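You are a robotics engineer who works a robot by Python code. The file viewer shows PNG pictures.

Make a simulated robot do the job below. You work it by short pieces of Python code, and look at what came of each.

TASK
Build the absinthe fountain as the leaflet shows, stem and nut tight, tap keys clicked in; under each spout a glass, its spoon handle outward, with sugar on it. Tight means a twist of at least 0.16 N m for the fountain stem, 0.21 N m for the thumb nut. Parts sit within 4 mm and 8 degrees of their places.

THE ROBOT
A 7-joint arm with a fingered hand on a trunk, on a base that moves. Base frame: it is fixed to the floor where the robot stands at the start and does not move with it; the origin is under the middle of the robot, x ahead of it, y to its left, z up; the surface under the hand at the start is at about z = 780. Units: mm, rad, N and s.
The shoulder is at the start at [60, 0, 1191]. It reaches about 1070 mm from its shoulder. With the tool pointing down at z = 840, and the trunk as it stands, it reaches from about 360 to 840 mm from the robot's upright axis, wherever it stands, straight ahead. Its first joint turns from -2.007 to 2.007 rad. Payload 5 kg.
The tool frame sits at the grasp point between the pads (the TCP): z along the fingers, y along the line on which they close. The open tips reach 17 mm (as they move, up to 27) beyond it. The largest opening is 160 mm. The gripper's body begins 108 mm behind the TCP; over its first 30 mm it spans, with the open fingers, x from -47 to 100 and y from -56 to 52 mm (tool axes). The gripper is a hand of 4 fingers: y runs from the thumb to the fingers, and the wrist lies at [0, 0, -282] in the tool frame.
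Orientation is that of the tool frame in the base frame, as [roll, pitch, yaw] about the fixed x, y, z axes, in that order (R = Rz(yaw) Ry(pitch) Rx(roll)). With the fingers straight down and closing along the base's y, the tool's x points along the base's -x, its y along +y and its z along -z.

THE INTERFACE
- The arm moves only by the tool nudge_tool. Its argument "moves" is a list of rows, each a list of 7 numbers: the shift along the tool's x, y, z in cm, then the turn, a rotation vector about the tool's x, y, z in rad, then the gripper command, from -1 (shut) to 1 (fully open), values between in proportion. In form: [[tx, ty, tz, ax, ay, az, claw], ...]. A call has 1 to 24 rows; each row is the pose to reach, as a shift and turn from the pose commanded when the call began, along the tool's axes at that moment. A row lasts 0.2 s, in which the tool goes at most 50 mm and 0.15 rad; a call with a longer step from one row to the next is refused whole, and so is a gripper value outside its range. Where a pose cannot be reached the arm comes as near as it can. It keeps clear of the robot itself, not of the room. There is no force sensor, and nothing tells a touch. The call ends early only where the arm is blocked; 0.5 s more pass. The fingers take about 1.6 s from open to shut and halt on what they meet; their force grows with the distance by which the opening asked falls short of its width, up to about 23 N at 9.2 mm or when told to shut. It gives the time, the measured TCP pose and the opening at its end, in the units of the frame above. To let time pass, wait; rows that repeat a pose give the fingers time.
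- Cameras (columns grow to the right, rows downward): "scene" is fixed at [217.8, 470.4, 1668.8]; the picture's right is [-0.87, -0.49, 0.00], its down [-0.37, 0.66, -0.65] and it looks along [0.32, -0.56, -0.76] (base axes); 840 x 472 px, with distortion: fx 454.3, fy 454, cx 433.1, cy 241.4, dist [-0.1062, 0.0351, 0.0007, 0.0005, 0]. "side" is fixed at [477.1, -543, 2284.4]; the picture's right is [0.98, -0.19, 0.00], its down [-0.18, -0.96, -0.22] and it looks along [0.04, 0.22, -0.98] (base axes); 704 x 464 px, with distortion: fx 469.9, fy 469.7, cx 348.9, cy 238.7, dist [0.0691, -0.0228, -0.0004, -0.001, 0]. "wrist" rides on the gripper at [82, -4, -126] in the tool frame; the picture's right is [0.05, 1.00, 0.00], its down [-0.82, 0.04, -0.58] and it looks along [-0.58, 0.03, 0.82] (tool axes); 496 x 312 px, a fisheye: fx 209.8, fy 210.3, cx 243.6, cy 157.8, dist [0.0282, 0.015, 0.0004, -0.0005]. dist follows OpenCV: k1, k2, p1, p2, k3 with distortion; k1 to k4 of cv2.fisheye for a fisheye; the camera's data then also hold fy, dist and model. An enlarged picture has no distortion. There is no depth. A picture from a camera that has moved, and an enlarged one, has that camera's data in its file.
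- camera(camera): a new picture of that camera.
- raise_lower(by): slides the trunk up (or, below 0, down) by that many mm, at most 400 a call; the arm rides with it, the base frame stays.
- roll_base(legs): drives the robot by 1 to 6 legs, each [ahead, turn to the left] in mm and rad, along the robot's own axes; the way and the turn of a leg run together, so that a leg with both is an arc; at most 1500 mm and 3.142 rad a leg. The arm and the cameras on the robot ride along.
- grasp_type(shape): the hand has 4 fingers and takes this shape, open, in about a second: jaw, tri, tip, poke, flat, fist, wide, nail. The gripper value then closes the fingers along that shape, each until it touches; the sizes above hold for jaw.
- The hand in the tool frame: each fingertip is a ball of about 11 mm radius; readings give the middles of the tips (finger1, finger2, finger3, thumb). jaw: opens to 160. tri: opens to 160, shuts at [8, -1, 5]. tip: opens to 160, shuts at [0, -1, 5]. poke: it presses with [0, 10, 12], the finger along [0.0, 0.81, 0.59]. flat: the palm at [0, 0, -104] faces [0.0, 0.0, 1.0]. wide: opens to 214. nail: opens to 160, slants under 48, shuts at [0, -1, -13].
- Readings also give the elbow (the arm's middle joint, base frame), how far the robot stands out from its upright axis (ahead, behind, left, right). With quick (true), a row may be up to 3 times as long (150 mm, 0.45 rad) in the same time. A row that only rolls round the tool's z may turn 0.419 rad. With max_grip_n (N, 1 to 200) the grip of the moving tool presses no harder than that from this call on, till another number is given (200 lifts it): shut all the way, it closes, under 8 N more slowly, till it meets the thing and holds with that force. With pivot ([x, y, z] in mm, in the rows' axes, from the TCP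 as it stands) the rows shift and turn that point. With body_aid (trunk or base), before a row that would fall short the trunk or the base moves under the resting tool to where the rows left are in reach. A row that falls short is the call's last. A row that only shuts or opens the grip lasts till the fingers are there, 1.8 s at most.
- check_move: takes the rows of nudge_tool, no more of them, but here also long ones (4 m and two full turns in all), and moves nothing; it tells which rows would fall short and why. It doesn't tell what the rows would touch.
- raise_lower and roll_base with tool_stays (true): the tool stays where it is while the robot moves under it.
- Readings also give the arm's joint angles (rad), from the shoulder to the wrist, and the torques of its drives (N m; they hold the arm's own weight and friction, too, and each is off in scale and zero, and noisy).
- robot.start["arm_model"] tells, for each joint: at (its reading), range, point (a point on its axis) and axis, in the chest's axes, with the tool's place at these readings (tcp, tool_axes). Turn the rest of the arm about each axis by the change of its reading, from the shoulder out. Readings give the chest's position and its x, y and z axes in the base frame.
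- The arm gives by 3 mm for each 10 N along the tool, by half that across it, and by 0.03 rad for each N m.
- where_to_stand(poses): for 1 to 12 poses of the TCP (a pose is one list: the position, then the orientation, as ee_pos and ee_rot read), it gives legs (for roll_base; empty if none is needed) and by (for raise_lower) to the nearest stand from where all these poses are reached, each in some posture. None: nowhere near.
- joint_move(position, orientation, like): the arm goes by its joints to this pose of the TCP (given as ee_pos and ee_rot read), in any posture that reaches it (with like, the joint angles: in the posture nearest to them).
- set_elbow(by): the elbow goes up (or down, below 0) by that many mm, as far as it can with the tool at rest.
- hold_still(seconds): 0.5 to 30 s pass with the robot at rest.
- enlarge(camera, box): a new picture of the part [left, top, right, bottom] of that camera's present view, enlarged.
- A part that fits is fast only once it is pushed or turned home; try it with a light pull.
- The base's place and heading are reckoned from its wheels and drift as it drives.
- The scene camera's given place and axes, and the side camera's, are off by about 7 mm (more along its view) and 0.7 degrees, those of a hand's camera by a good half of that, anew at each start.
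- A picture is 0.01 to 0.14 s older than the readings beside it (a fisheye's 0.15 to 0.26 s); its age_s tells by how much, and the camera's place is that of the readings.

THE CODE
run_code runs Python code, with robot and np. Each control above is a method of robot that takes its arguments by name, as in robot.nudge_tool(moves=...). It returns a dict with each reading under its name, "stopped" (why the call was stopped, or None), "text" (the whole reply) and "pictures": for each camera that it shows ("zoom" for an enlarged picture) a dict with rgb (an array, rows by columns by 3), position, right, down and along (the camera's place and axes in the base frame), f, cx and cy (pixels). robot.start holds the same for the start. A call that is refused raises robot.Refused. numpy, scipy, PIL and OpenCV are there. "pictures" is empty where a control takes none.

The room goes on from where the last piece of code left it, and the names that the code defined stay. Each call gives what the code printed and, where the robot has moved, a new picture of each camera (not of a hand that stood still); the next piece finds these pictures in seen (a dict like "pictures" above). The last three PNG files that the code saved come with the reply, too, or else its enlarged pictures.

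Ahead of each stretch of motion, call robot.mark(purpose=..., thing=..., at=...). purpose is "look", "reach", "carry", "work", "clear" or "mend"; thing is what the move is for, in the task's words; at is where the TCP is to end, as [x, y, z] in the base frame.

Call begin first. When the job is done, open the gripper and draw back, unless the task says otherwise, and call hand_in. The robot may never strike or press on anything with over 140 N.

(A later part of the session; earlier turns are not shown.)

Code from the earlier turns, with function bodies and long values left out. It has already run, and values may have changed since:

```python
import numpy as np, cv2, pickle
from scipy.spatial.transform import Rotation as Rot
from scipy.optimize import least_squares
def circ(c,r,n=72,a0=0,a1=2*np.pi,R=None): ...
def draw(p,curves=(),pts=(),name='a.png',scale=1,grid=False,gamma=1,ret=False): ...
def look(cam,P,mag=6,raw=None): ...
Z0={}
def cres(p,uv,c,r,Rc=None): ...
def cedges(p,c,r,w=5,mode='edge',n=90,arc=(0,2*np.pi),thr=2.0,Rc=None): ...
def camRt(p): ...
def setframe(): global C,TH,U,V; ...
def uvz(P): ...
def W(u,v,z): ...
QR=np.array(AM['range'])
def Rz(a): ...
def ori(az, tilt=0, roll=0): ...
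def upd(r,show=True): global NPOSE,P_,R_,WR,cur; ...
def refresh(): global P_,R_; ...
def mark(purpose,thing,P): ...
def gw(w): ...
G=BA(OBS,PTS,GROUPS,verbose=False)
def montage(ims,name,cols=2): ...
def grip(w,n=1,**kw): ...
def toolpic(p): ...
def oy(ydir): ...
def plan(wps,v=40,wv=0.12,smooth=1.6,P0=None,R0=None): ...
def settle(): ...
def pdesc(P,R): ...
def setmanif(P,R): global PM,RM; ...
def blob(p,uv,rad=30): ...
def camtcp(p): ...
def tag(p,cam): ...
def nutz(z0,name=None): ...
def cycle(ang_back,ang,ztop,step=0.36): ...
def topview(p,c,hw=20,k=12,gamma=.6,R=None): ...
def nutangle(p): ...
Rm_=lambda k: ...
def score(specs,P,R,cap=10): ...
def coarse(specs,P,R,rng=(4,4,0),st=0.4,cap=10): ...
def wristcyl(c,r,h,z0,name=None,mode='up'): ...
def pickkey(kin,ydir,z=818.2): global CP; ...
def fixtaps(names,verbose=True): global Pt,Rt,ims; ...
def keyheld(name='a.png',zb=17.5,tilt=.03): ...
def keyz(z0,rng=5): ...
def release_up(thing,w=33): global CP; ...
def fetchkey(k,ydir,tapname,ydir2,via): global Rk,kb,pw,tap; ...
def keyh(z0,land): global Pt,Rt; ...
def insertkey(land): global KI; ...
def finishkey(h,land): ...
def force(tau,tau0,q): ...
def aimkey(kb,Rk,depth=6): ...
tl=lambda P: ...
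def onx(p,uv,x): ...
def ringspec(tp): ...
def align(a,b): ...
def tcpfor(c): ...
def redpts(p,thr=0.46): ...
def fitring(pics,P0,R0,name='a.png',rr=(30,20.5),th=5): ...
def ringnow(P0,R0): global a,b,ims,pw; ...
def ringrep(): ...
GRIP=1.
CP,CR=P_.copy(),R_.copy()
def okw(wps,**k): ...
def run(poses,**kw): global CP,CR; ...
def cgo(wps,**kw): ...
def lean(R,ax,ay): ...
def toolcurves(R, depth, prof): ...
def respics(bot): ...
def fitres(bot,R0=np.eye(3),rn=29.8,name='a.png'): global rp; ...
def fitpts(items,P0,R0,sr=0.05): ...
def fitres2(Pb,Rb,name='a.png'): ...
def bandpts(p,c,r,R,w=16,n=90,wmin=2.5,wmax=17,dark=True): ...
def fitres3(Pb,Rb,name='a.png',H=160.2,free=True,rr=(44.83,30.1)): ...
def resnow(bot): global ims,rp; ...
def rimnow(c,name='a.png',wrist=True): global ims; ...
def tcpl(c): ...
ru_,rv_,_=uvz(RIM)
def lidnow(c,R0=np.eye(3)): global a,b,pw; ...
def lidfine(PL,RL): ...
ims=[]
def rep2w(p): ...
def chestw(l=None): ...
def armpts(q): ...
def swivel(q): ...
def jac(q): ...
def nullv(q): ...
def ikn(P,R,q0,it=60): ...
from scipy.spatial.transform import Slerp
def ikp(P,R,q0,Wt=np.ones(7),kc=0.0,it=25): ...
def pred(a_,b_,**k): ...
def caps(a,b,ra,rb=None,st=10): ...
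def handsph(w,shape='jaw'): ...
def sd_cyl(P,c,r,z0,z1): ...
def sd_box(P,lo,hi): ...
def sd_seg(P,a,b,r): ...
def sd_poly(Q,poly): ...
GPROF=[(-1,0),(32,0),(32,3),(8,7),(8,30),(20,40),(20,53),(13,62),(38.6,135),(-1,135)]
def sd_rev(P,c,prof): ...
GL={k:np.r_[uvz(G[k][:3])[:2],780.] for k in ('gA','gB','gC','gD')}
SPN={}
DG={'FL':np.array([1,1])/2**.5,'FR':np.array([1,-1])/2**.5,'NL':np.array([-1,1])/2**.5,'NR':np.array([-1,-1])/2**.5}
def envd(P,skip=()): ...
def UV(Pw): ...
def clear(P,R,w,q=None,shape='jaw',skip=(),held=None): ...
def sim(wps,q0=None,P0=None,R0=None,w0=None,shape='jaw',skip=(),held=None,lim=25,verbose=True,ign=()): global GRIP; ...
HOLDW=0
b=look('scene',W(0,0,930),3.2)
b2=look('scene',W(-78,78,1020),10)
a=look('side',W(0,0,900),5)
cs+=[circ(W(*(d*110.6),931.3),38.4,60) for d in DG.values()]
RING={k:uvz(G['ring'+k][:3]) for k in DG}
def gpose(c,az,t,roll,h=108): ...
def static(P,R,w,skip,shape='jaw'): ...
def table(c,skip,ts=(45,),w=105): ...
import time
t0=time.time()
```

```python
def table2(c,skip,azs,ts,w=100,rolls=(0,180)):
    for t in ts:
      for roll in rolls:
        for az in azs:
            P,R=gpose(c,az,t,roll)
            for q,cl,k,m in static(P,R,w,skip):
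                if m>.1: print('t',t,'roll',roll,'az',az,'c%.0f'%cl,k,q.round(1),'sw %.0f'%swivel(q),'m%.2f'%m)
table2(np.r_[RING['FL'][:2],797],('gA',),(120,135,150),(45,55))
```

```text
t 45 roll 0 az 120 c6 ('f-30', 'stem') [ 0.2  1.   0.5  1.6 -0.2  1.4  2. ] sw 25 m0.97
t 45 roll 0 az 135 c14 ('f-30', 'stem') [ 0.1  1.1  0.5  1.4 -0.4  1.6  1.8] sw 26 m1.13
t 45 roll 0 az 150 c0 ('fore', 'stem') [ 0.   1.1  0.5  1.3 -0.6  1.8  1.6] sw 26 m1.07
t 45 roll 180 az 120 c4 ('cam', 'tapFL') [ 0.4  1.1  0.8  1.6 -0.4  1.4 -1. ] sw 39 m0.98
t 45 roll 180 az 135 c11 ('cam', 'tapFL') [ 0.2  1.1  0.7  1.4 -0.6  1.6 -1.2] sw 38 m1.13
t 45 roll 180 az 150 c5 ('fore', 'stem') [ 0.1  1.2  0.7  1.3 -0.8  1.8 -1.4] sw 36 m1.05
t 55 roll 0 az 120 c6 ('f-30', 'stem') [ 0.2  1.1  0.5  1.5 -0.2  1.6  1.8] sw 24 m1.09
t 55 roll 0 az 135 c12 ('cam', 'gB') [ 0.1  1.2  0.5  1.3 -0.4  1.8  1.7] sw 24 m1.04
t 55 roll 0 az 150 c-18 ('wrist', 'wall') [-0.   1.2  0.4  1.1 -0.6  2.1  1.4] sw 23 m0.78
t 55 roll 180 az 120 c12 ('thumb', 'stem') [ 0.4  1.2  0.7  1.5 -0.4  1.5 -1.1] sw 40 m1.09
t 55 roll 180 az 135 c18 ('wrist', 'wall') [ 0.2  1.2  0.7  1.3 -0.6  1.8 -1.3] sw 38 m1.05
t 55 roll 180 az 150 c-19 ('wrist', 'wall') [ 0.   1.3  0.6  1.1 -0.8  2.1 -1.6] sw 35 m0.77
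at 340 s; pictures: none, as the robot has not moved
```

```python
TG=54; HG=104
def gp(c,az,dz=0,back=0,along=0,t=None):
    P,R=gpose(c,az,t or TG,180,HG); hz=R[:,2].copy(); hz[2]=0; hz/=np.linalg.norm(hz)
    return P+[0,0,dz]-hz*back-R[:,2]*along,R
def heldglass(t=None):
    R=ori(0,t or TG,180); S=[]
    for r,h in ((30,2),(18,46),(20,90),(28,112),(36,133)):
        for a_ in np.arange(0,6.28,.4): S.append(np.r_[R.T@np.array([r*np.cos(a_),r*np.sin(a_),h-HG])+[0,-1,5],2.4])
    return np.array(S)
rg_=lambda k:np.r_[RING[k][:2],796.5]
azA=82
wpsA=[(CP+[0,0,38],oy(88),50,20),(W(70,-45,1300),ori(80,10,150),80),(W(175,-75,1190),ori(azA,35,175),104),(*gp(GL['gA'],azA,40,0,120),104),(*gp(GL['gA'],azA,0,0,55),104,25)]
s1=sim(wpsA,w0=45,lim=40)
s2=sim([(*gp(GL['gA'],azA),100,14)],s1['q'],s1['P'],s1['R'],s1['w'],lim=30)
for azp in (128,132,136):
    wp=[(*gp(GL['gA'],azA,34),None,14),(*gp(np.r_[165,88,796.5],(azA+azp)/2+5,22),None,25),(*gp(rg_('FL'),azp,12),None,18)]
    s3=sim(wp,s2['q'],s2['P'],s2['R'],60,skip=('gA',),held=heldglass(),lim=30,ign=[('held','table')])
    s4=sim([(*gp(rg_('FL'),azp),None,5),(*gp(rg_('FL'),azp),96),(*gp(rg_('FL'),azp,0,0,70),96)],s3['q'],s3['P'],s3['R'],60,skip=('gA',),lim=30)
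```

```text
rows 27 ikerr 0.3 margin 0.65 q [ 0.62  1.43  1.15  1.47 -0.58  1.03 -0.3 ] sw 67 [(7, 0, 'f0/stem'), (9, 0, 'thumb/stem'), (14, 0, 'f30/stem'), (15, 0, 'f-30/stem'), (22, 26, 'f-30/gB'), (27, 26, 'f0/gA'), (27, 26, 'f30/gA'), (27, 26, 'thumb/gA')]
rows 7 ikerr 0.1 margin 1.09 q [ 0.55  1.48  1.13  1.47 -0.58  0.93 -0.25] sw 68 [(5, 5, 'box/gB'), (13, 5, 'f30/gA'), (14, 6, 'thumb/gA'), (19, 4, 'palm/gB'), (19, 6, 'f0/gA'), (21, 2, 'f-30/gB'), (23, 6, 'f30/wall'), (25, 6, 'f0/wall')]
rows 14 ikerr 0.2 margin 1.08 q [ 0.45  1.4   1.08  1.39 -0.89  1.73 -0.98] sw 62 [(6, 0, 'box/gB'), (9, 13, 'held/plinth'), (20, 7, 'wrist/wall'), (21, 0, 'palm/gB'), (25, 13, 'thumb/stem'), (27, 0, 'f30/wall'), (28, 13, 'cam/tapFL'), (29, 0, 'f0/wall')]
rows 9 ikerr 0.2 margin 0.92 q [ 0.41  1.38  1.06  1.2  -0.95  1.94 -1.14] sw 60 [(6, 8, 'wrist/wall'), (19, 8, 'thumb/tapFR'), (20, 8, 'fore/wall'), (21, 5, 'thumb/stem'), (28, 2, 'cam/tapFL')]
rows 14 ikerr 0.2 margin 1.05 q [ 0.4   1.4   1.07  1.34 -0.93  1.81 -1.06] sw 61 [(7, 0, 'box/gB'), (9, 13, 'held/plinth'), (12, 7, 'wrist/wall'), (21, 0, 'palm/gB'), (26, 7, 'fore/wall'), (27, 0, 'f30/wall'), (29, 0, 'f0/wall'), (30, 13, 'thumb/stem')]
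rows 9 ikerr 0.2 margin 0.83 q [ 0.35  1.38  1.04  1.14 -1.    2.03 -1.24] sw 58 [(-9, 8, 'wrist/wall'), (5, 8, 'fore/wall'), (23, 5, 'thumb/stem'), (25, 8, 'thumb/tapFR'), (30, 2, 'cam/tapFL')]
rows 14 ikerr 0.2 margin 0.98 q [ 0.36  1.4   1.05  1.3  -0.97  1.88 -1.14] sw 60 [(4, 8, 'wrist/wall'), (7, 0, 'box/gB'), (9, 13, 'held/plinth'), (18, 8, 'fore/wall'), (21, 0, 'palm/gB'), (27, 0, 'f30/wall'), (29, 0, 'f0/wall')]
rows 9 ikerr 0.2 margin 0.74 q [ 0.29  1.39  1.01  1.07 -1.05  2.13 -1.34] sw 57 [(-24, 8, 'wrist/wall'), (-10, 8, 'fore/wall'), (25, 5, 'thumb/stem')]
at 340 s; pictures: none, as the robot has not moved
```

```python
GL0={k:v.copy() for k,v in GL.items()}
def chain(s,wp,label,**k):
    print('%-14s'%label,end=' '); return sim(wp,s['q'],s['P'],s['R'],k.pop('w0',s['w']),**k)
def glassplan(t=48,azp=131,verbose=True):
    global TG,GL
    TG=t; GL={k:v.copy() for k,v in GL0.items()}; HGl=heldglass(); ig=[('held','table'),('held','plinth')]
    s=dict(q=np.array(cur['joint angles']),P=CP,R=CR,w=45); PL_={}
    def step(name,wp,**k):
        nonlocal s
        PL_[name]=wp; s=chain(s,wp,name,lim=32,**k)
    D,B,A_,C=GL0['gD'],GL0['gB'],GL0['gA'],GL0['gC']
    step('toD',[(CP+[0,0,38],oy(88),50,20),(W(-10,-110,1290),ori(80,10,150),80),(W(-45,-270,1110),ori(80,38,178),104),(*gp(D,80,15,0,115),104),(*gp(D,80,0,0,55),104,25)],ign=[(p,'stem') for p in ('f0','f30','f-30','thumb')])
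    step('graspD',[(*gp(D,80),100,14)],skip=('gD',))
    GL.pop('gD')
    step('carryD',[(*gp(D,80,36),None,14),(*gp(np.r_[-68,-140,796.5],85,22),None,25),(*gp(rg_('NR'),88,12),None,18),(*gp(rg_('NR'),88),None,5)],w0=60,held=HGl,ign=ig)
    GL['NR']=rg_('NR'); s['w']=98
    step('toB',[(*gp(rg_('NR'),88,0,0,75),100,22),(*gp(np.r_[30,-215,830],65,30),104),(*gp(B,38,10,0,120),104),(*gp(B,38,0,0,55),104,25)])
    step('graspB',[(*gp(B,38),100,14)],skip=('gB',))
    GL.pop('gB')
    step('carryB',[(*gp(B,38,36),None,14),(*gp(np.r_[165,-135,796.5],55,24),None,25),(*gp(np.r_[100,-110,796.5],76,18),None,25),(*gp(rg_('FR'),82,12),None,15),(*gp(rg_('FR'),82),None,5)],w0=60,held=HGl,ign=ig)
    GL['FR']=rg_('FR'); s['w']=98
    step('toA',[(*gp(rg_('FR'),82,0,0,80),100,22),(*gp(np.r_[170,-175,830],82,30),104),(*gp(np.r_[215,-60,815],82,20),104),(*gp(A_,82,0,0,55),104,25)])
    step('graspA',[(*gp(A_,82),100,14)],skip=('gA',))
    GL.pop('gA')
    step('carryA',[(*gp(A_,82,36),None,14),(*gp(np.r_[165,85,796.5],100,22),None,25),(*gp(np.r_[110,72,796.5],azp-8,16),None,25),(*gp(rg_('FL'),azp,12),None,15),(*gp(rg_('FL'),azp),None,5)],w0=60,held=HGl,ign=ig)
    GL['FL']=rg_('FL'); s['w']=94
    step('toC',[(*gp(np.r_[125,45,796.5],azp-12,22),98,18),(*gp(np.r_[200,-20,830],95,20),100),(*gp(np.r_[205,-170,880],60,30),104),(*gp(C,25,25,0,105),104),(*gp(C,20,0,0,55),104,25)])
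    step('graspC',[(*gp(C,20),100,14)],skip=('gC',))
    GL={k:v.copy() for k,v in GL0.items()}
    return PL_,s
PLN,sC=glassplan()
```

```text
toD            rows 26 ikerr 0.2 margin 0.49 q [ 1.37  1.32  1.14  1.65 -0.89  1.52 -0.78] sw 63 [(25, 25, 'f0/gD'), (25, 25, 'thumb/gD'), (28, 25, 'f30/gD')]
graspD         rows 7 ikerr 0.2 margin 0.58 q [ 1.36  1.37  1.11  1.73 -0.89  1.38 -0.68] sw 64 []
carryD         rows 15 ikerr 0.3 margin 0.44 q [ 1.37  1.3   1.15  2.12 -0.87  1.14 -0.46] sw 65 [(27, 14, 'cam/tapNR')]
toB            rows 16 ikerr 0.1 margin 0.45 q [ 0.99  1.2   1.08  1.88 -0.57  0.33  0.48] sw 56 [(11, 1, 'f30/NR'), (12, 0, 'thumb/NR'), (17, 1, 'f0/NR'), (25, 15, 'f0/gB'), (25, 15, 'thumb/gB'), (27, 12, 'thumb/tapFR'), (28, 15, 'f30/gB'), (30, 0, 'cam/tapNR')]
graspB         rows 7 ikerr 0.2 margin 0.69 q [ 0.86  1.26  1.01  1.8  -0.57  0.26  0.52] sw 56 [(18, 6, 'f30/wall'), (32, 2, 'f-30/gC')]
carryB         rows 16 ikerr 0.3 margin 0.75 q [ 1.05  1.38  1.18  1.78 -0.81  1.12 -0.34] sw 67 [(26, 15, 'cam/tapFR'), (30, 0, 'f30/wall')]
toA            rows 17 ikerr 0.3 margin 0.79 q [ 0.62  1.42  1.22  1.5  -0.78  1.04 -0.12] sw 69 [(11, 1, 'f30/FR'), (12, 0, 'thumb/FR'), (17, 1, 'f0/FR'), (25, 16, 'f0/gA'), (25, 16, 'thumb/gA'), (27, 16, 'f30/wall'), (28, 16, 'f30/gA'), (29, 0, 'cam/tapFR')]
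graspA         rows 7 ikerr 0.1 margin 1.06 q [ 0.55  1.47  1.19  1.49 -0.78  0.94 -0.07] sw 70 [(22, 6, 'f30/wall'), (25, 6, 'f0/wall'), (28, 6, 'f-30/wall')]
carryA         rows 15 ikerr 0.3 margin 1.06 q [ 0.45  1.41  1.14  1.43 -1.02  1.7  -0.92] sw 65 [(15, 14, 'cam/tapFL'), (24, 14, 'thumb/FR'), (26, 0, 'f30/wall'), (26, 14, 'palm/FR'), (27, 12, 'thumb/stem'), (29, 0, 'f0/wall'), (32, 0, 'f-30/wall')]
toC            rows 21 ikerr 0.2 margin 0.73 q [ 1.11  1.22  1.04  1.72 -0.56  0.33  0.56] sw 55 [(11, 0, 'f30/FL'), (11, 0, 'thumb/FL'), (15, 2, 'thumb/FR'), (17, 0, 'cam/tapFL'), (17, 0, 'f0/FL'), (21, 0, 'thumb/stem'), (25, 20, 'f0/gC'), (25, 20, 'thumb/gC')]
graspC         rows 7 ikerr 0.2 margin 0.85 q [ 0.99  1.29  0.99  1.61 -0.56  0.29  0.58] sw 55 [(18, 6, 'f30/wall')]
at 340 s; pictures: none, as the robot has not moved
```

```python
TG=48
mark('clear','lid',CP+[0,0,38])
grip(46,max_grip_n=200)
mark('reach','glass',gp(GL0['gD'],80)[0])
cgo(PLN['toD'],alpha=.4)
settle(); print(swivel(np.array(cur['joint angles'])))
def glasscurves(base,R=np.eye(3)): return [circ(base+R@[0,0,h],r,70,R=R) for r,h in ((32,0),(20,40),(20,53),(37.8,134.5))]
def aimglass(k,c):
    base=W(*c); pw=look('wrist',base+[0,0,120],2.6); tp=toolpic(pw)
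    c0=R_.T@(base+[0,0,134.5]-P_); Rv=R_.T.copy()
    for w in (14,8):
        uv=bandpts(tp,c0,37.8,Rv,w=w,wmin=1,wmax=12)
        s=least_squares(lambda x:np.r_[cres(tp,uv,c0+x[:3],37.8+x[3],Rv),(x[:3]@Rv[:,2])/.5,x[3]/.5],np.zeros(4),loss='soft_l1',f_scale=.7); c0=c0+s.x[:3]
    d=P_+R_@c0-(base+[0,0,134.5]); print('offset uvz',(Rz(-TH)@d).round(1),'r',(37.8+s.x[3]).round(1),len(uv),(abs(s.fun)<1).mean().round(2))
    b=look('scene',base+[0,0,80],5)
    montage([draw(tp,glasscurves(c0-Rv[:,2]*134.5,Rv),ret=True,gamma=.8,scale=1.4),draw(b,glasscurves(base),ret=True,gamma=.8)],'a.png',2)
    return d
dD=aimglass('gD',GL0['gD'])
c=W(ru_,rv_,1207); b=look('scene',c-[0,0,5],7); a=look('side',c,9)
montage([draw(q,[circ(c,49.35,100)],ret=True,gamma=.8) for q in (b,a)],'b.png',2)
```

```text
t 342.0 stop None uvz [   1.6   -2.2 1245. ] ori z=[ 0.009  0.061 -0.998] ydir=90.2 yz=0.061 w 45.4 
  q [1.119, 0.63, 1.909, 1.861, -1.103, 1.796, -1.583] tau [-1.71, -7.86, 5.65, -11.2, -0.04, -0.07, -0.05]
  cmd [   1.5   -3.5 1244.5] err [0.1 1.3 0.5] [-0.003 -0.001  0.001] rows 1 tips [-0.5, 33.4, 5.7] [-0.2, -35.7, 4.0]
t 348.1 stop None uvz [ -43.9 -268.9  926.3] ori z=[ 0.127  0.733 -0.668] ydir=-10.0 yz=-0.002 w 101.2 
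  q [1.372, 1.309, 1.133, 1.651, -0.876, 1.524, -0.784] tau [-1.31, -23.8, 10.63, -3.53, 1.21, 0.74, -0.05]
  cmd [ -42.4 -269.5  924.1] err [-1.5  0.6  2.2] [0.002 0.002 0.   ] rows 26 tips [-0.4, 62.2, 4.9] [0.2, -63.8, 3.7]
61.82809469224492
offset uvz [-0.6  1.5  0.1] r 38.0 64 0.88
at 349 s; pictures: scene, wrist, side, a.png, b.png
```

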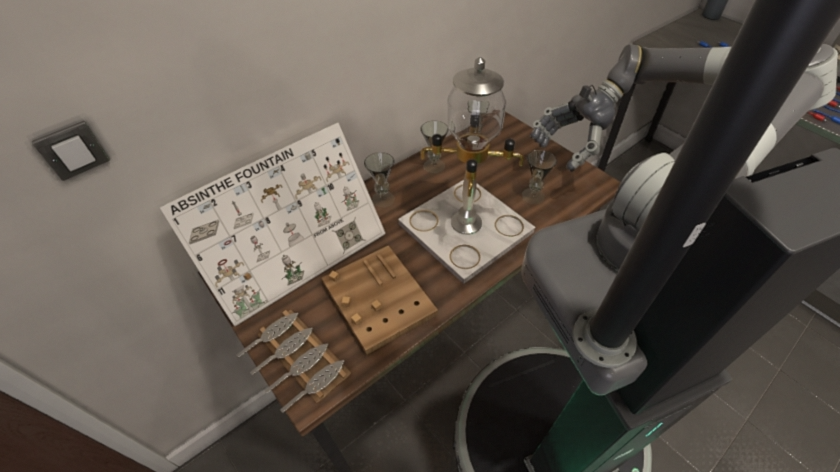

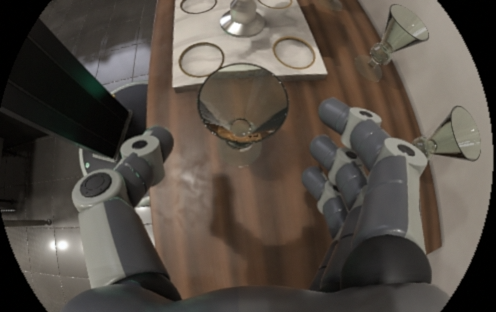

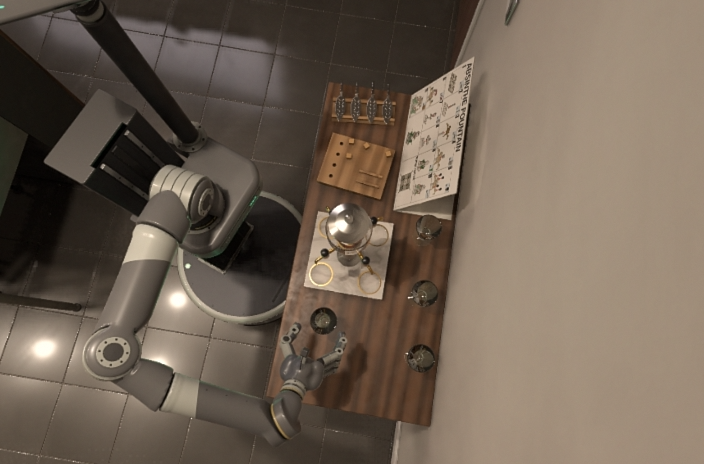

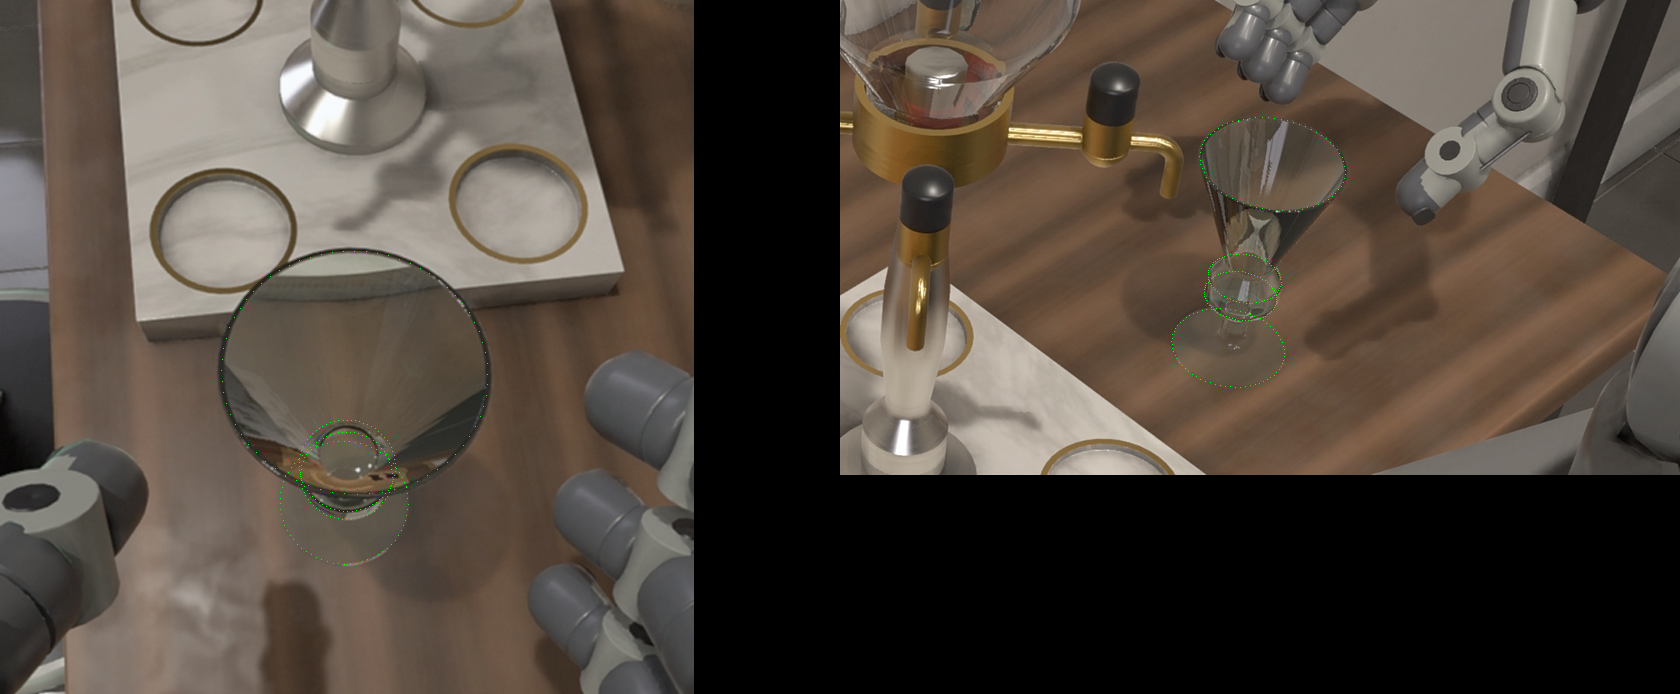

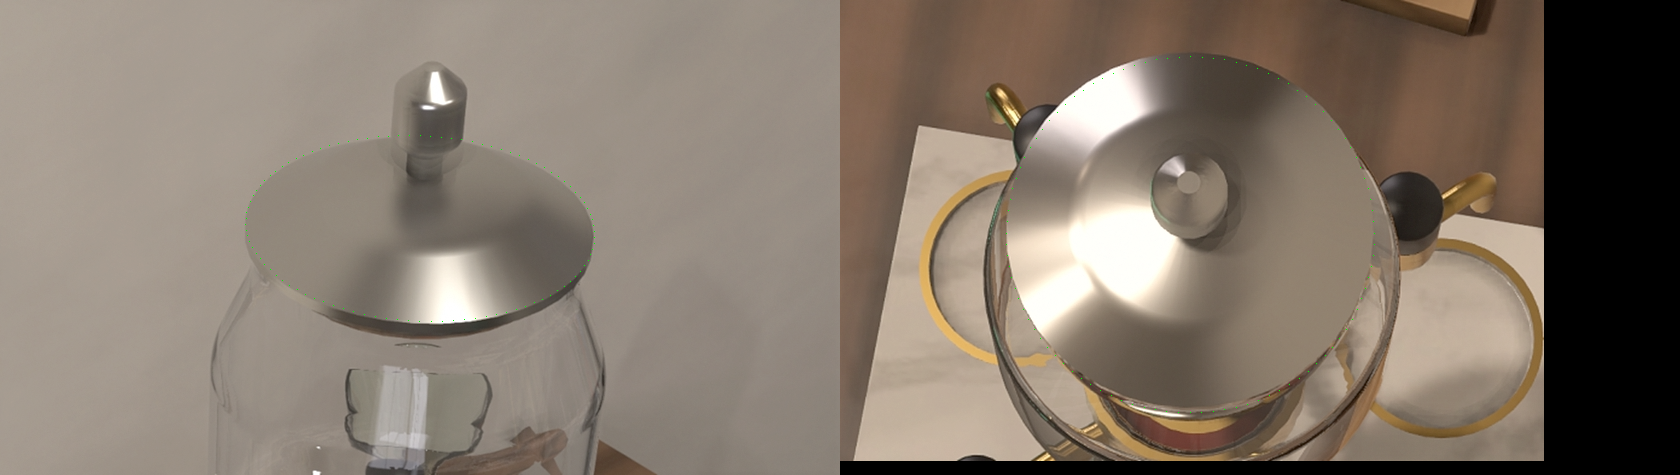

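```python
def graspglass(c,az,d,force_=11):
    P,R=gp(c,az); P=P+np.r_[d[:2],0]+R[:,1]*1.0
    cgo([(P,R,90,14)],alpha=.4)
    run([(CP,CR,gw(30))],alpha=0,max_grip_n=force_); print(cur['fingertips'])
def heldnow(c0=None,name='a.png'):
    pw=look('wrist',P_+R_@[0,0,10],2.4); tp=toolpic(pw); R0=ori(0,TG,180).T if c0 is None else c0[1]
    b0=(np.array([0,-2,5.])-R0[:,2]*HG) if c0 is None else c0[0]
    c=b0+R0[:,2]*134.5; Rv=R0
    for w in (18,10,6):
        uv=bandpts(tp,c,38.0,Rv,w=w,wmin=1,wmax=12)
        ps=lambda x:(c+x[:3],Rot.from_rotvec(Rv@[x[3],x[4],0]).as_matrix()@Rv)
        s=least_squares(lambda x:np.r_[cres(tp,uv,ps(x)[0],38.0,ps(x)[1]),x[3:]/.1],np.zeros(5),loss='soft_l1',f_scale=.7,x_scale=[1,1,1,.01,.01]); c,Rv=ps(s.x)
    base=c-Rv[:,2]*134.5
    print('rim(tool)',c.round(1),'base',uvz(P_+R_@base).round(1),'axis',(Rz(-TH)@R_@Rv[:,2]).round(3),len(uv),(abs(s.fun)<1).mean().round(2))
    bw=P_+R_@base; b=look('scene',bw+[0,0,70],6); a=look('side',bw+[0,0,70],9)
    montage([draw(tp,glasscurves(base,Rv),ret=True,gamma=.8,scale=1.4)]+[draw(q,glasscurves(bw,R_@Rv),ret=True,gamma=.8) for q in (b,a)],name,2)
    return base,Rv
graspglass(GL0['gD'],80,dD)
mark('carry','glass',gp(rg_('NR'),88)[0])
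cgo([(CP+[0,0,36],None,None,12)]); settle(); print(cur['fingertips'])
hb,hR=heldnow()
```

```text
t 350.2 stop None uvz [ -33.5 -228.   886. ] ori z=[ 0.128  0.731 -0.67 ] ydir=-10.0 yz=-0.001 w 89.2 
  q [1.349, 1.37, 1.11, 1.724, -0.887, 1.381, -0.684] tau [-1.7, -22.38, 10.63, -2.4, 1.2, 0.7, -0.09]
  cmd [ -34.9 -227.9  887.3] err [ 1.5 -0.2 -1.3] [-0.001  0.001 -0.   ] rows 7 tips [0.1, 55.0, 6.5] [0.0, -56.8, 4.1]
t 351.7 stop None uvz [ -33.4 -228.1  885.7] ori z=[ 0.128  0.732 -0.67 ] ydir=-10.0 yz=-0.002 w 50.0 
  q [1.349, 1.37, 1.11, 1.726, -0.887, 1.381, -0.684] tau [-1.73, -23.08, 11.31, -2.66, 1.61, 0.8, -0.15]
  cmd [ -34.3 -227.9  886.8] err [ 0.9 -0.2 -1.1] [-0.     0.002 -0.001] rows 1 tips [-0.6, 35.2, 6.3] [-0.3, -38.7, 3.9]
[[29.7, 36.1, 7.6], [-0.6, 35.2, 6.3], [-29.9, 30.1, 5.0], [-0.3, -38.7, 3.9]]
t 353.2 stop None uvz [ -32.9 -228.4  922.8] ori z=[ 0.128  0.732 -0.67 ] ydir=-10.0 yz=-0.001 w 49.3 
  q [1.374, 1.328, 1.161, 1.752, -0.876, 1.417, -0.667] tau [-1.67, -22.41, 11.82, -3.87, 1.68, 1.04, -0.07]
  cmd [ -34.3 -227.9  922.8] err [ 1.4 -0.4 -0. ] [-0.     0.001  0.001] rows 6 tips [-0.6, 35.2, 6.3] [-0.3, -38.0, 3.8]
[[29.6, 36.2, 6.2], [-0.6, 35.2, 6.3], [-29.9, 30.1, 5.0], [-0.3, -38.0, 3.8]]
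rim(tool) [ 22.1  -0.9 -18.3] base [ -29.6 -217.5  817.2] axis [-0.031 -0.073  0.997] 52 0.98
at 354 s; pictures: scene, wrist, side, a.png
```

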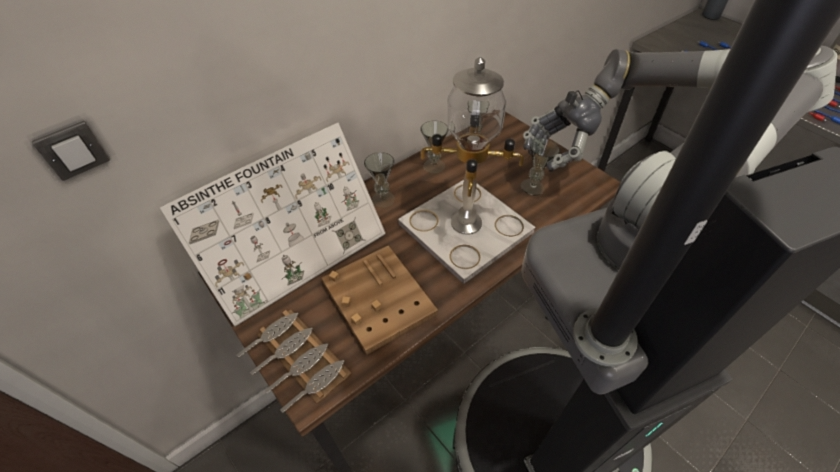

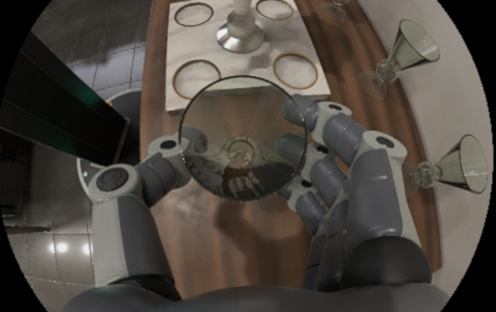

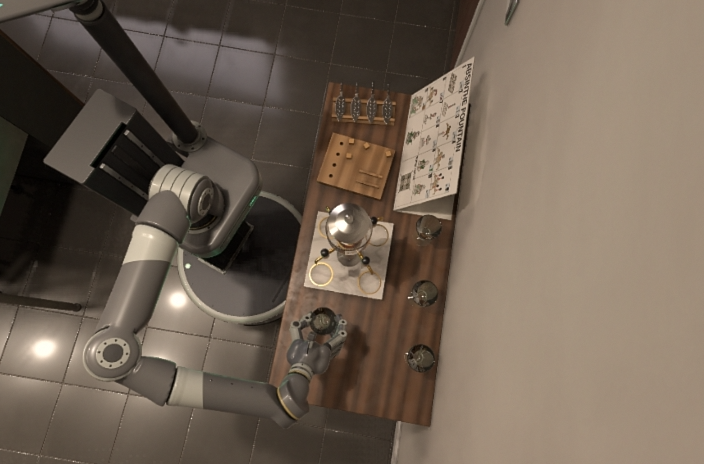

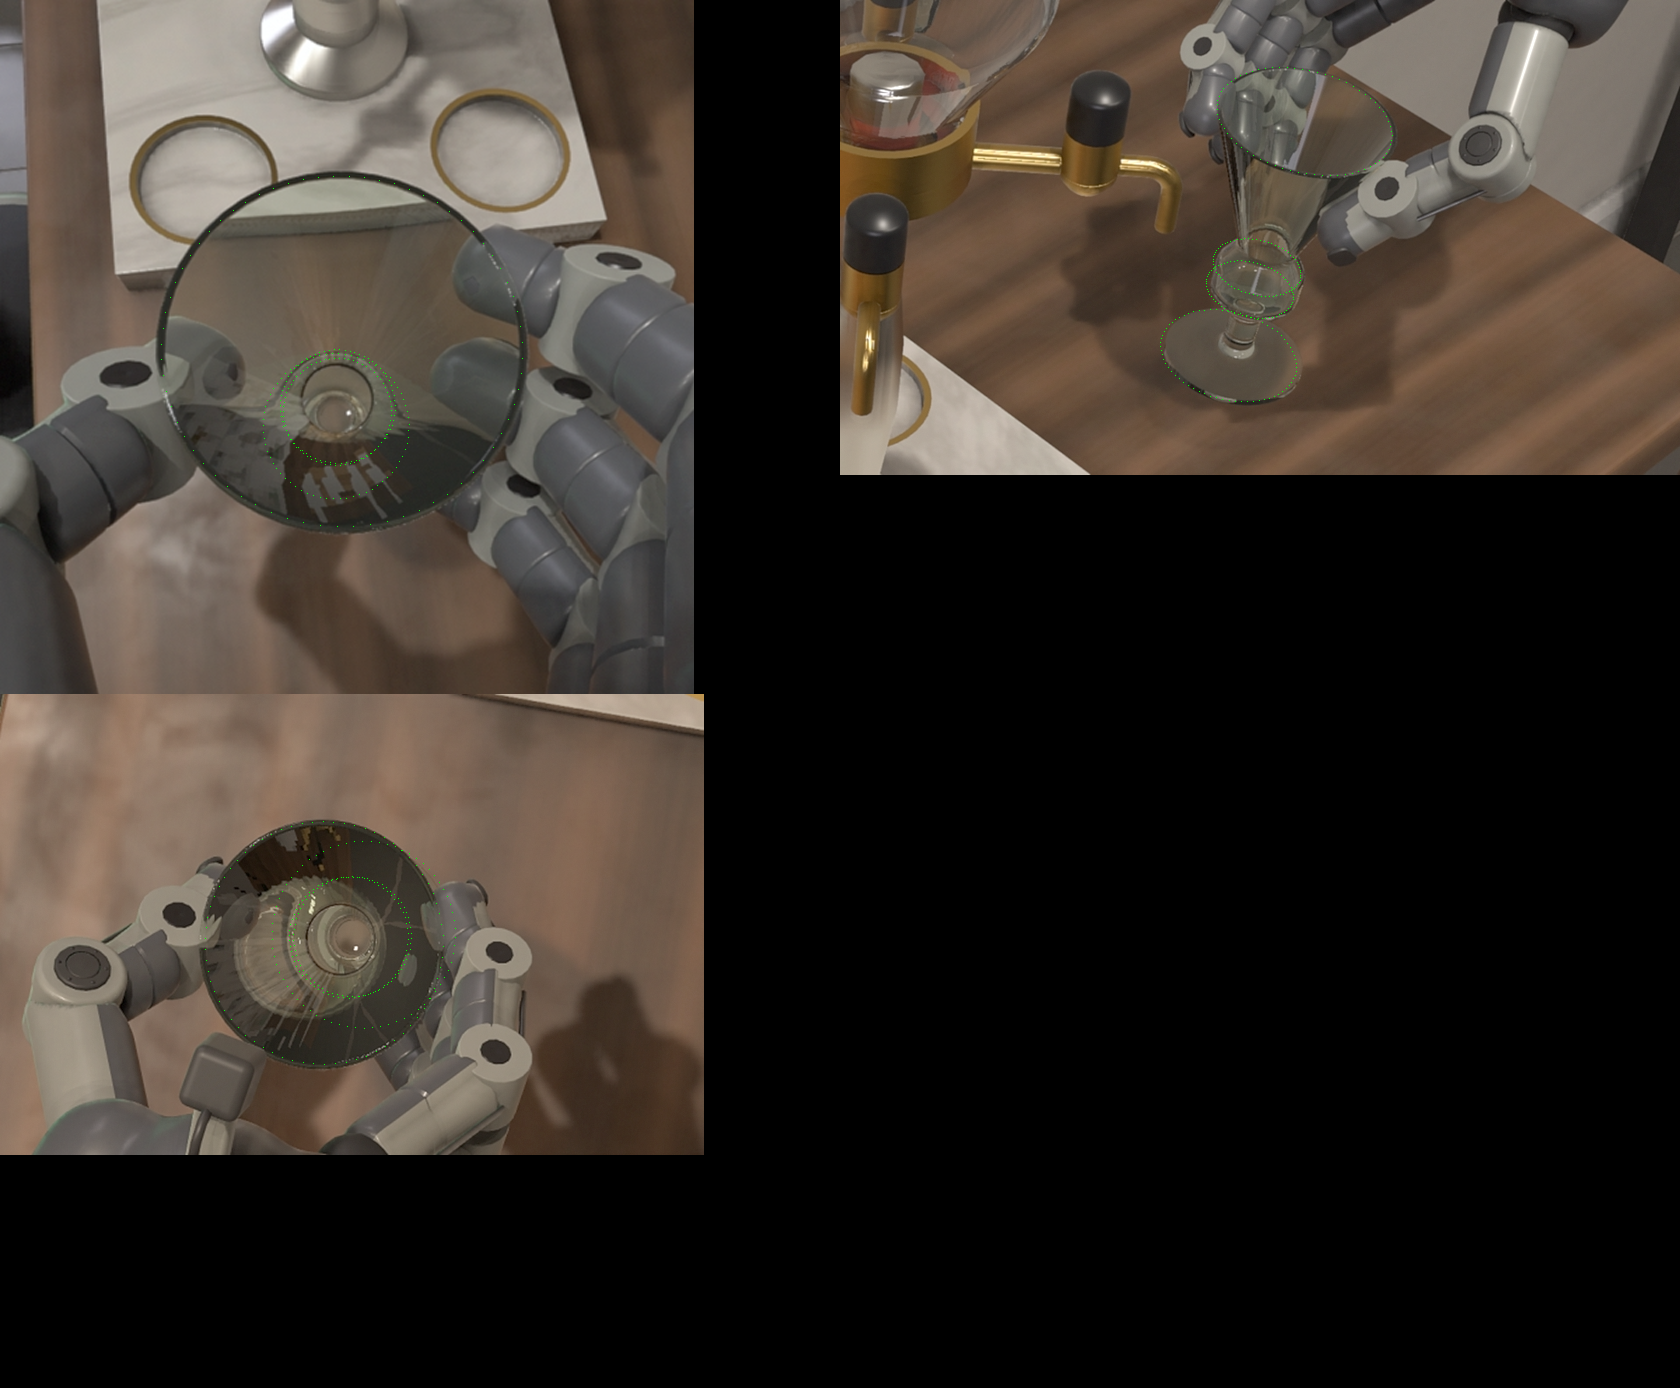

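```python
def hp(c,az,dz=0):
    R0=ori(az,TG,180); R=align(R0@hR[:,2],[0,0,1])@R0
    return W(c[0],c[1],c[2]+dz)-R@hb,R
def heldS():
    return np.array([np.r_[hb+hR@[r*np.cos(a_),r*np.sin(a_),h],2.4] for r,h in ((30,2),(18,46),(20,90),(28,112),(36,133)) for a_ in np.arange(0,6.28,.4)])
IG=[('held','table'),('held','plinth')]
GL.pop('gD',None)
wp=[(*hp((-66,-145,796.5),85,22),None,25),(*hp(rg_('NR'),88,15),None,18),(*hp(rg_('NR'),88,10),None,6)]
s=sim(wp,w0=60,held=heldS(),lim=35,ign=IG); assert s['minc']>12 and s['err']<1
cgo(wp,alpha=.2); settle()
def footnow(k,name='a.png'):
    global ims,fp
    bw=P_+R_@hb; Rw=R_@hR
    fp=dict(f=look('scene',bw,14),t=look('scene',bw+[0,0,134],12),s=look('side',bw+[0,0,100],12),w=look('wrist',bw+[0,0,134],2.4))
    rc=np.array(G['ring'+k][:3])
    montage([draw(q,glasscurves(bw,Rw)+[circ(rc,33.5,70)],ret=True,gamma=.8) for q in fp.values()],name,2)
    print('by reading',uvz(bw).round(1),(Rz(-TH)@Rw[:,2]).round(3))
footnow('NR')
```

```text
rows 11 ikerr 0.2 margin 0.41 q [ 1.35  1.24  1.18  2.16 -0.9   1.11 -0.38] sw 63 [(25, 10, 'cam/tapNR')]
t 356.3 stop None uvz [-77.9 -83.7 911.8] ori z=[ 0.015  0.69  -0.723] ydir=-2.2 yz=-0.015 w 49.4 
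  q [1.354, 1.236, 1.178, 2.159, -0.887, 1.112, -0.389] tau [-1.87, -17.66, 10.03, -2.25, 1.37, 0.42, -0.06]
  cmd [-78.1 -81.7 912.5] err [ 0.2 -2.  -0.7] [-0.    -0.003 -0.002] rows 11 tips [-0.6, 35.2, 6.3] [-0.3, -38.0, 3.8]
by reading [-77.7 -80.3 805.9] [-0.003  0.     1.   ]
at 357 s; pictures: scene, wrist, side, a.png
```

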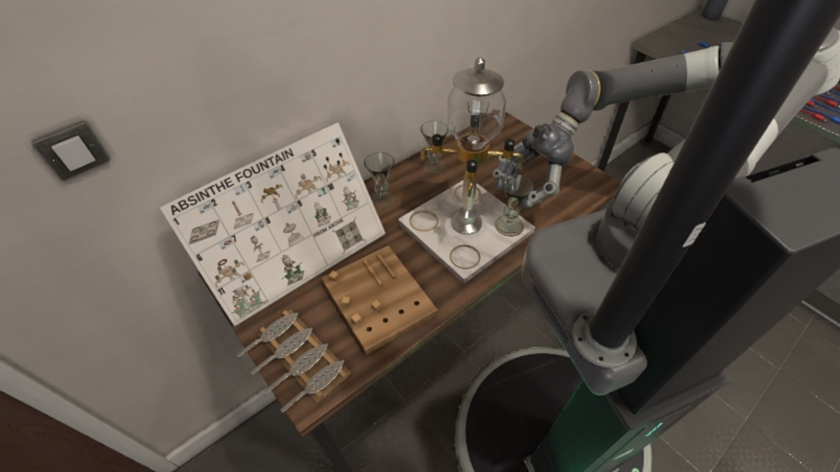

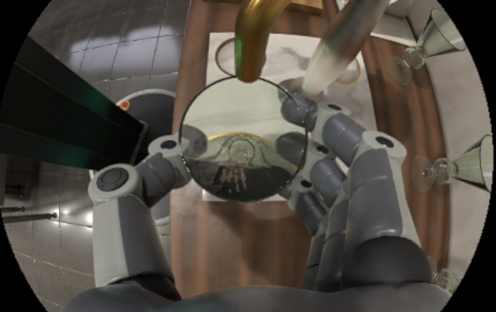

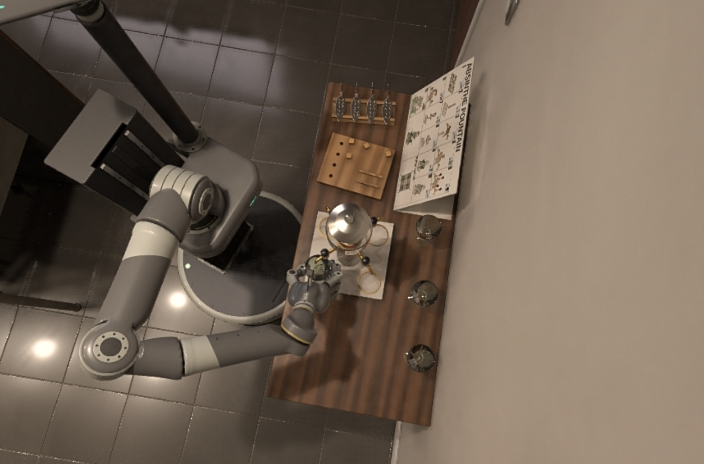

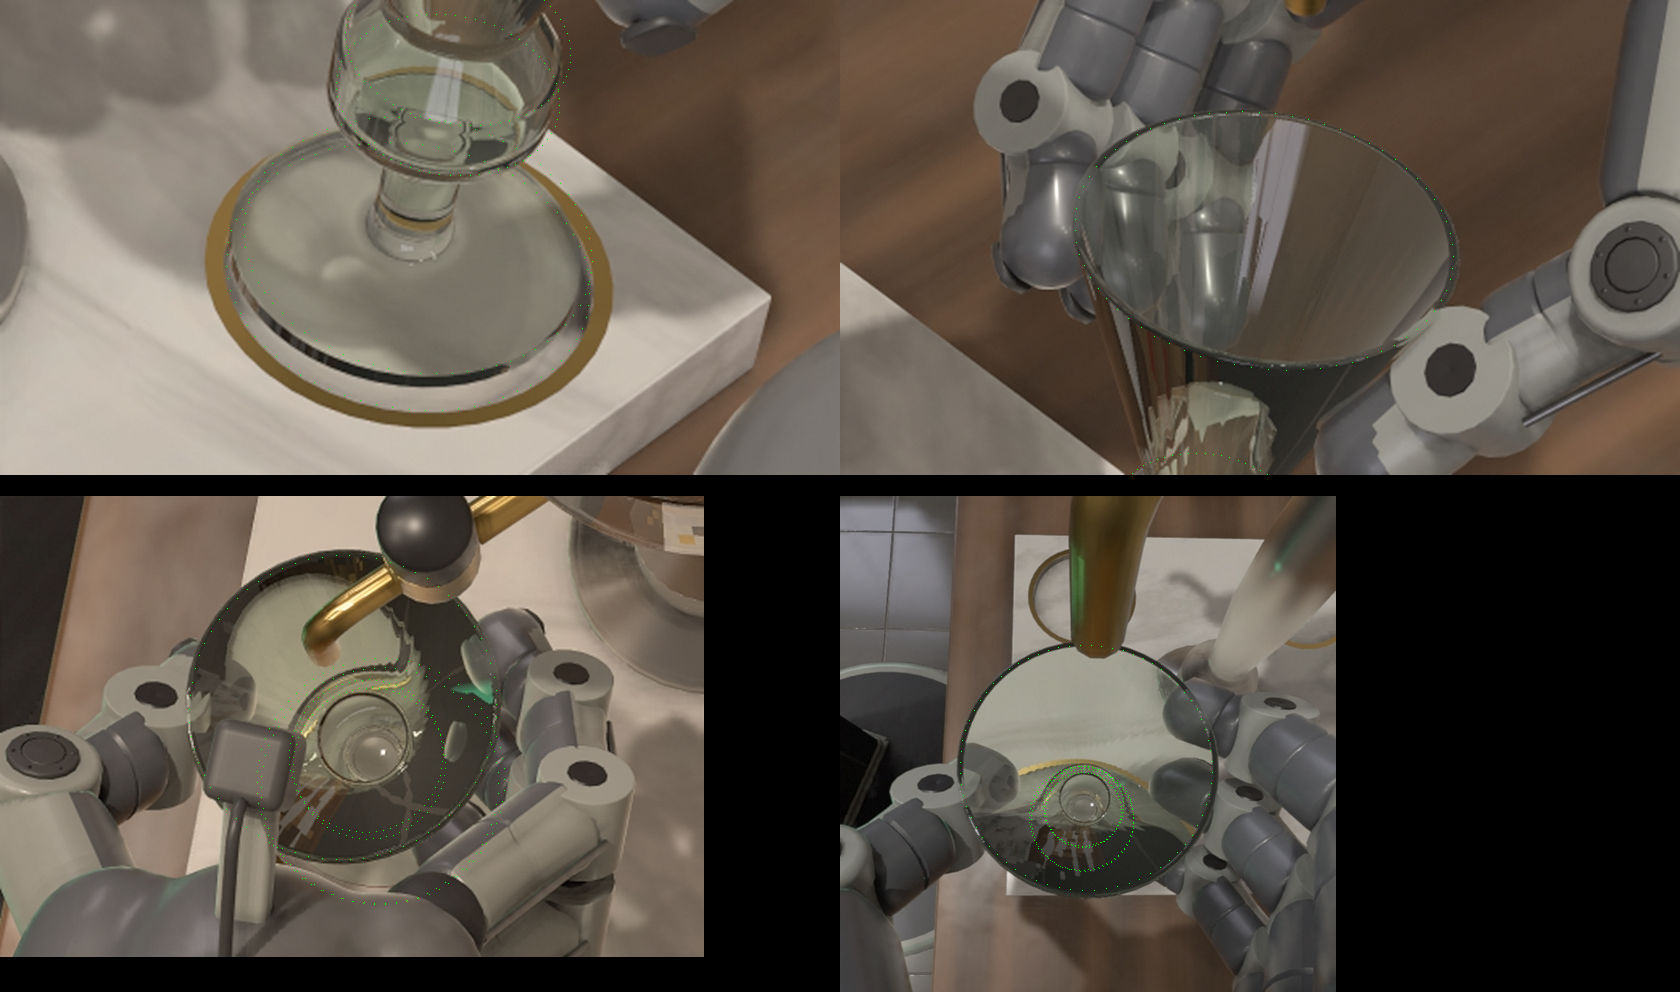

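```python
def fitglass(bw,Rw,pics,H=134.5,rf=32.,name='a.png',k=None,vert_=False,mode='edge',arc=1.35,free=False):
    for it_,w in enumerate((12,6)):
        E=[(p,bandpts(p,bw+Rw@[0,0,H],38.0,Rw,w=w,wmin=1,wmax=12)) for p in pics['rim']]
        t=(camRt(pics['foot'])[1]-bw)@Rw; a0=np.arctan2(t[1],t[0])
        En=cedges(pics['foot'],bw,rf,w*.7,mode,50,(a0-arc,a0+arc),0.5,Rw)
        pose=lambda x:(bw+x[:3],Rot.from_rotvec([x[3],x[4],0]).as_matrix()@Rw)
        def fn(x):
            P,R=pose(x); return np.concatenate([cres(p,uv,P+R@[0,0,H+x[5]],38.0,R) for p,uv in E if len(uv)]+[cres(pics['foot'],En,P,rf+x[6],R)])
        def fp_(x): return np.r_[np.sign(fn(x))*np.sqrt(np.log1p((fn(x)/.8)**2)),x[3:5]/(1e-5 if vert_ else .05),x[5:]/(3 if free else 1e-3)]
        x=least_squares(fn,np.zeros(7),loss='soft_l1',x_scale=[1,1,1,.01,.01,1,1],bounds=([-20]*3+[-1e-5 if vert_ else -.2]*2+[-3 if free else -1e-3]*2,[20]*3+[1e-5 if vert_ else .2]*2+[3 if free else 1e-3]*2)).x
        x=least_squares(fp_,x,x_scale=[1,1,1,.01,.01,1,1]).x
        e=fn(x); bw,Rw=pose(x); H+=x[5]; rf+=x[6]
    print('base',uvz(bw).round(2),'axis',(Rz(-TH)@Rw[:,2]).round(3),'H %.1f rf %.1f'%(H,rf),[len(u) for _,u in E],len(En),'inl',(abs(e)<1).mean().round(2),'foot inl',(abs(e[-len(En):])<1).mean().round(2))
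    cs=[circ(bw,rf,90,R=Rw),circ(bw+Rw@[0,0,H],38,90,R=Rw)]+([circ(np.array(G['ring'+k][:3]),33.5,70)] if k else [])
    if name: montage([draw(q,cs,ret=True,gamma=.8) for q in [pics['foot']]+pics['rim']],name,2)
    return bw,Rw
def gpics(bw): return dict(foot=look('scene',bw,14),rim=[look('scene',bw+[0,0,134],12),look('side',bw+[0,0,134],12)])
for g in ('gA','gB'):
    b0=W(*GL0[g]); fitglass(b0,np.eye(3),gpics(b0),vert_=True,free=True,name='b.png',mode='down')
bw=P_+R_@hb; pk=gpics(bw)
Pb,Rb=fitglass(bw,R_@hR,pk,k='NR',mode='up')
```

```text
base [225.85 101.91 781.44] axis [0. 0. 1.] H 132.6 rf 32.3 [62, 55] 40 inl 0.82 foot inl 0.9
base [240.89 -97.35 782.71] axis [-0.  0.  1.] H 131.7 rf 33.0 [67, 39] 43 inl 0.66 foot inl 0.77
base [-77.79 -78.75 805.95] axis [-0.003 -0.013  1.   ] H 134.5 rf 32.0 [15, 8] 37 inl 0.48 foot inl 0.24
at 357 s; pictures: b.png, a.png
```

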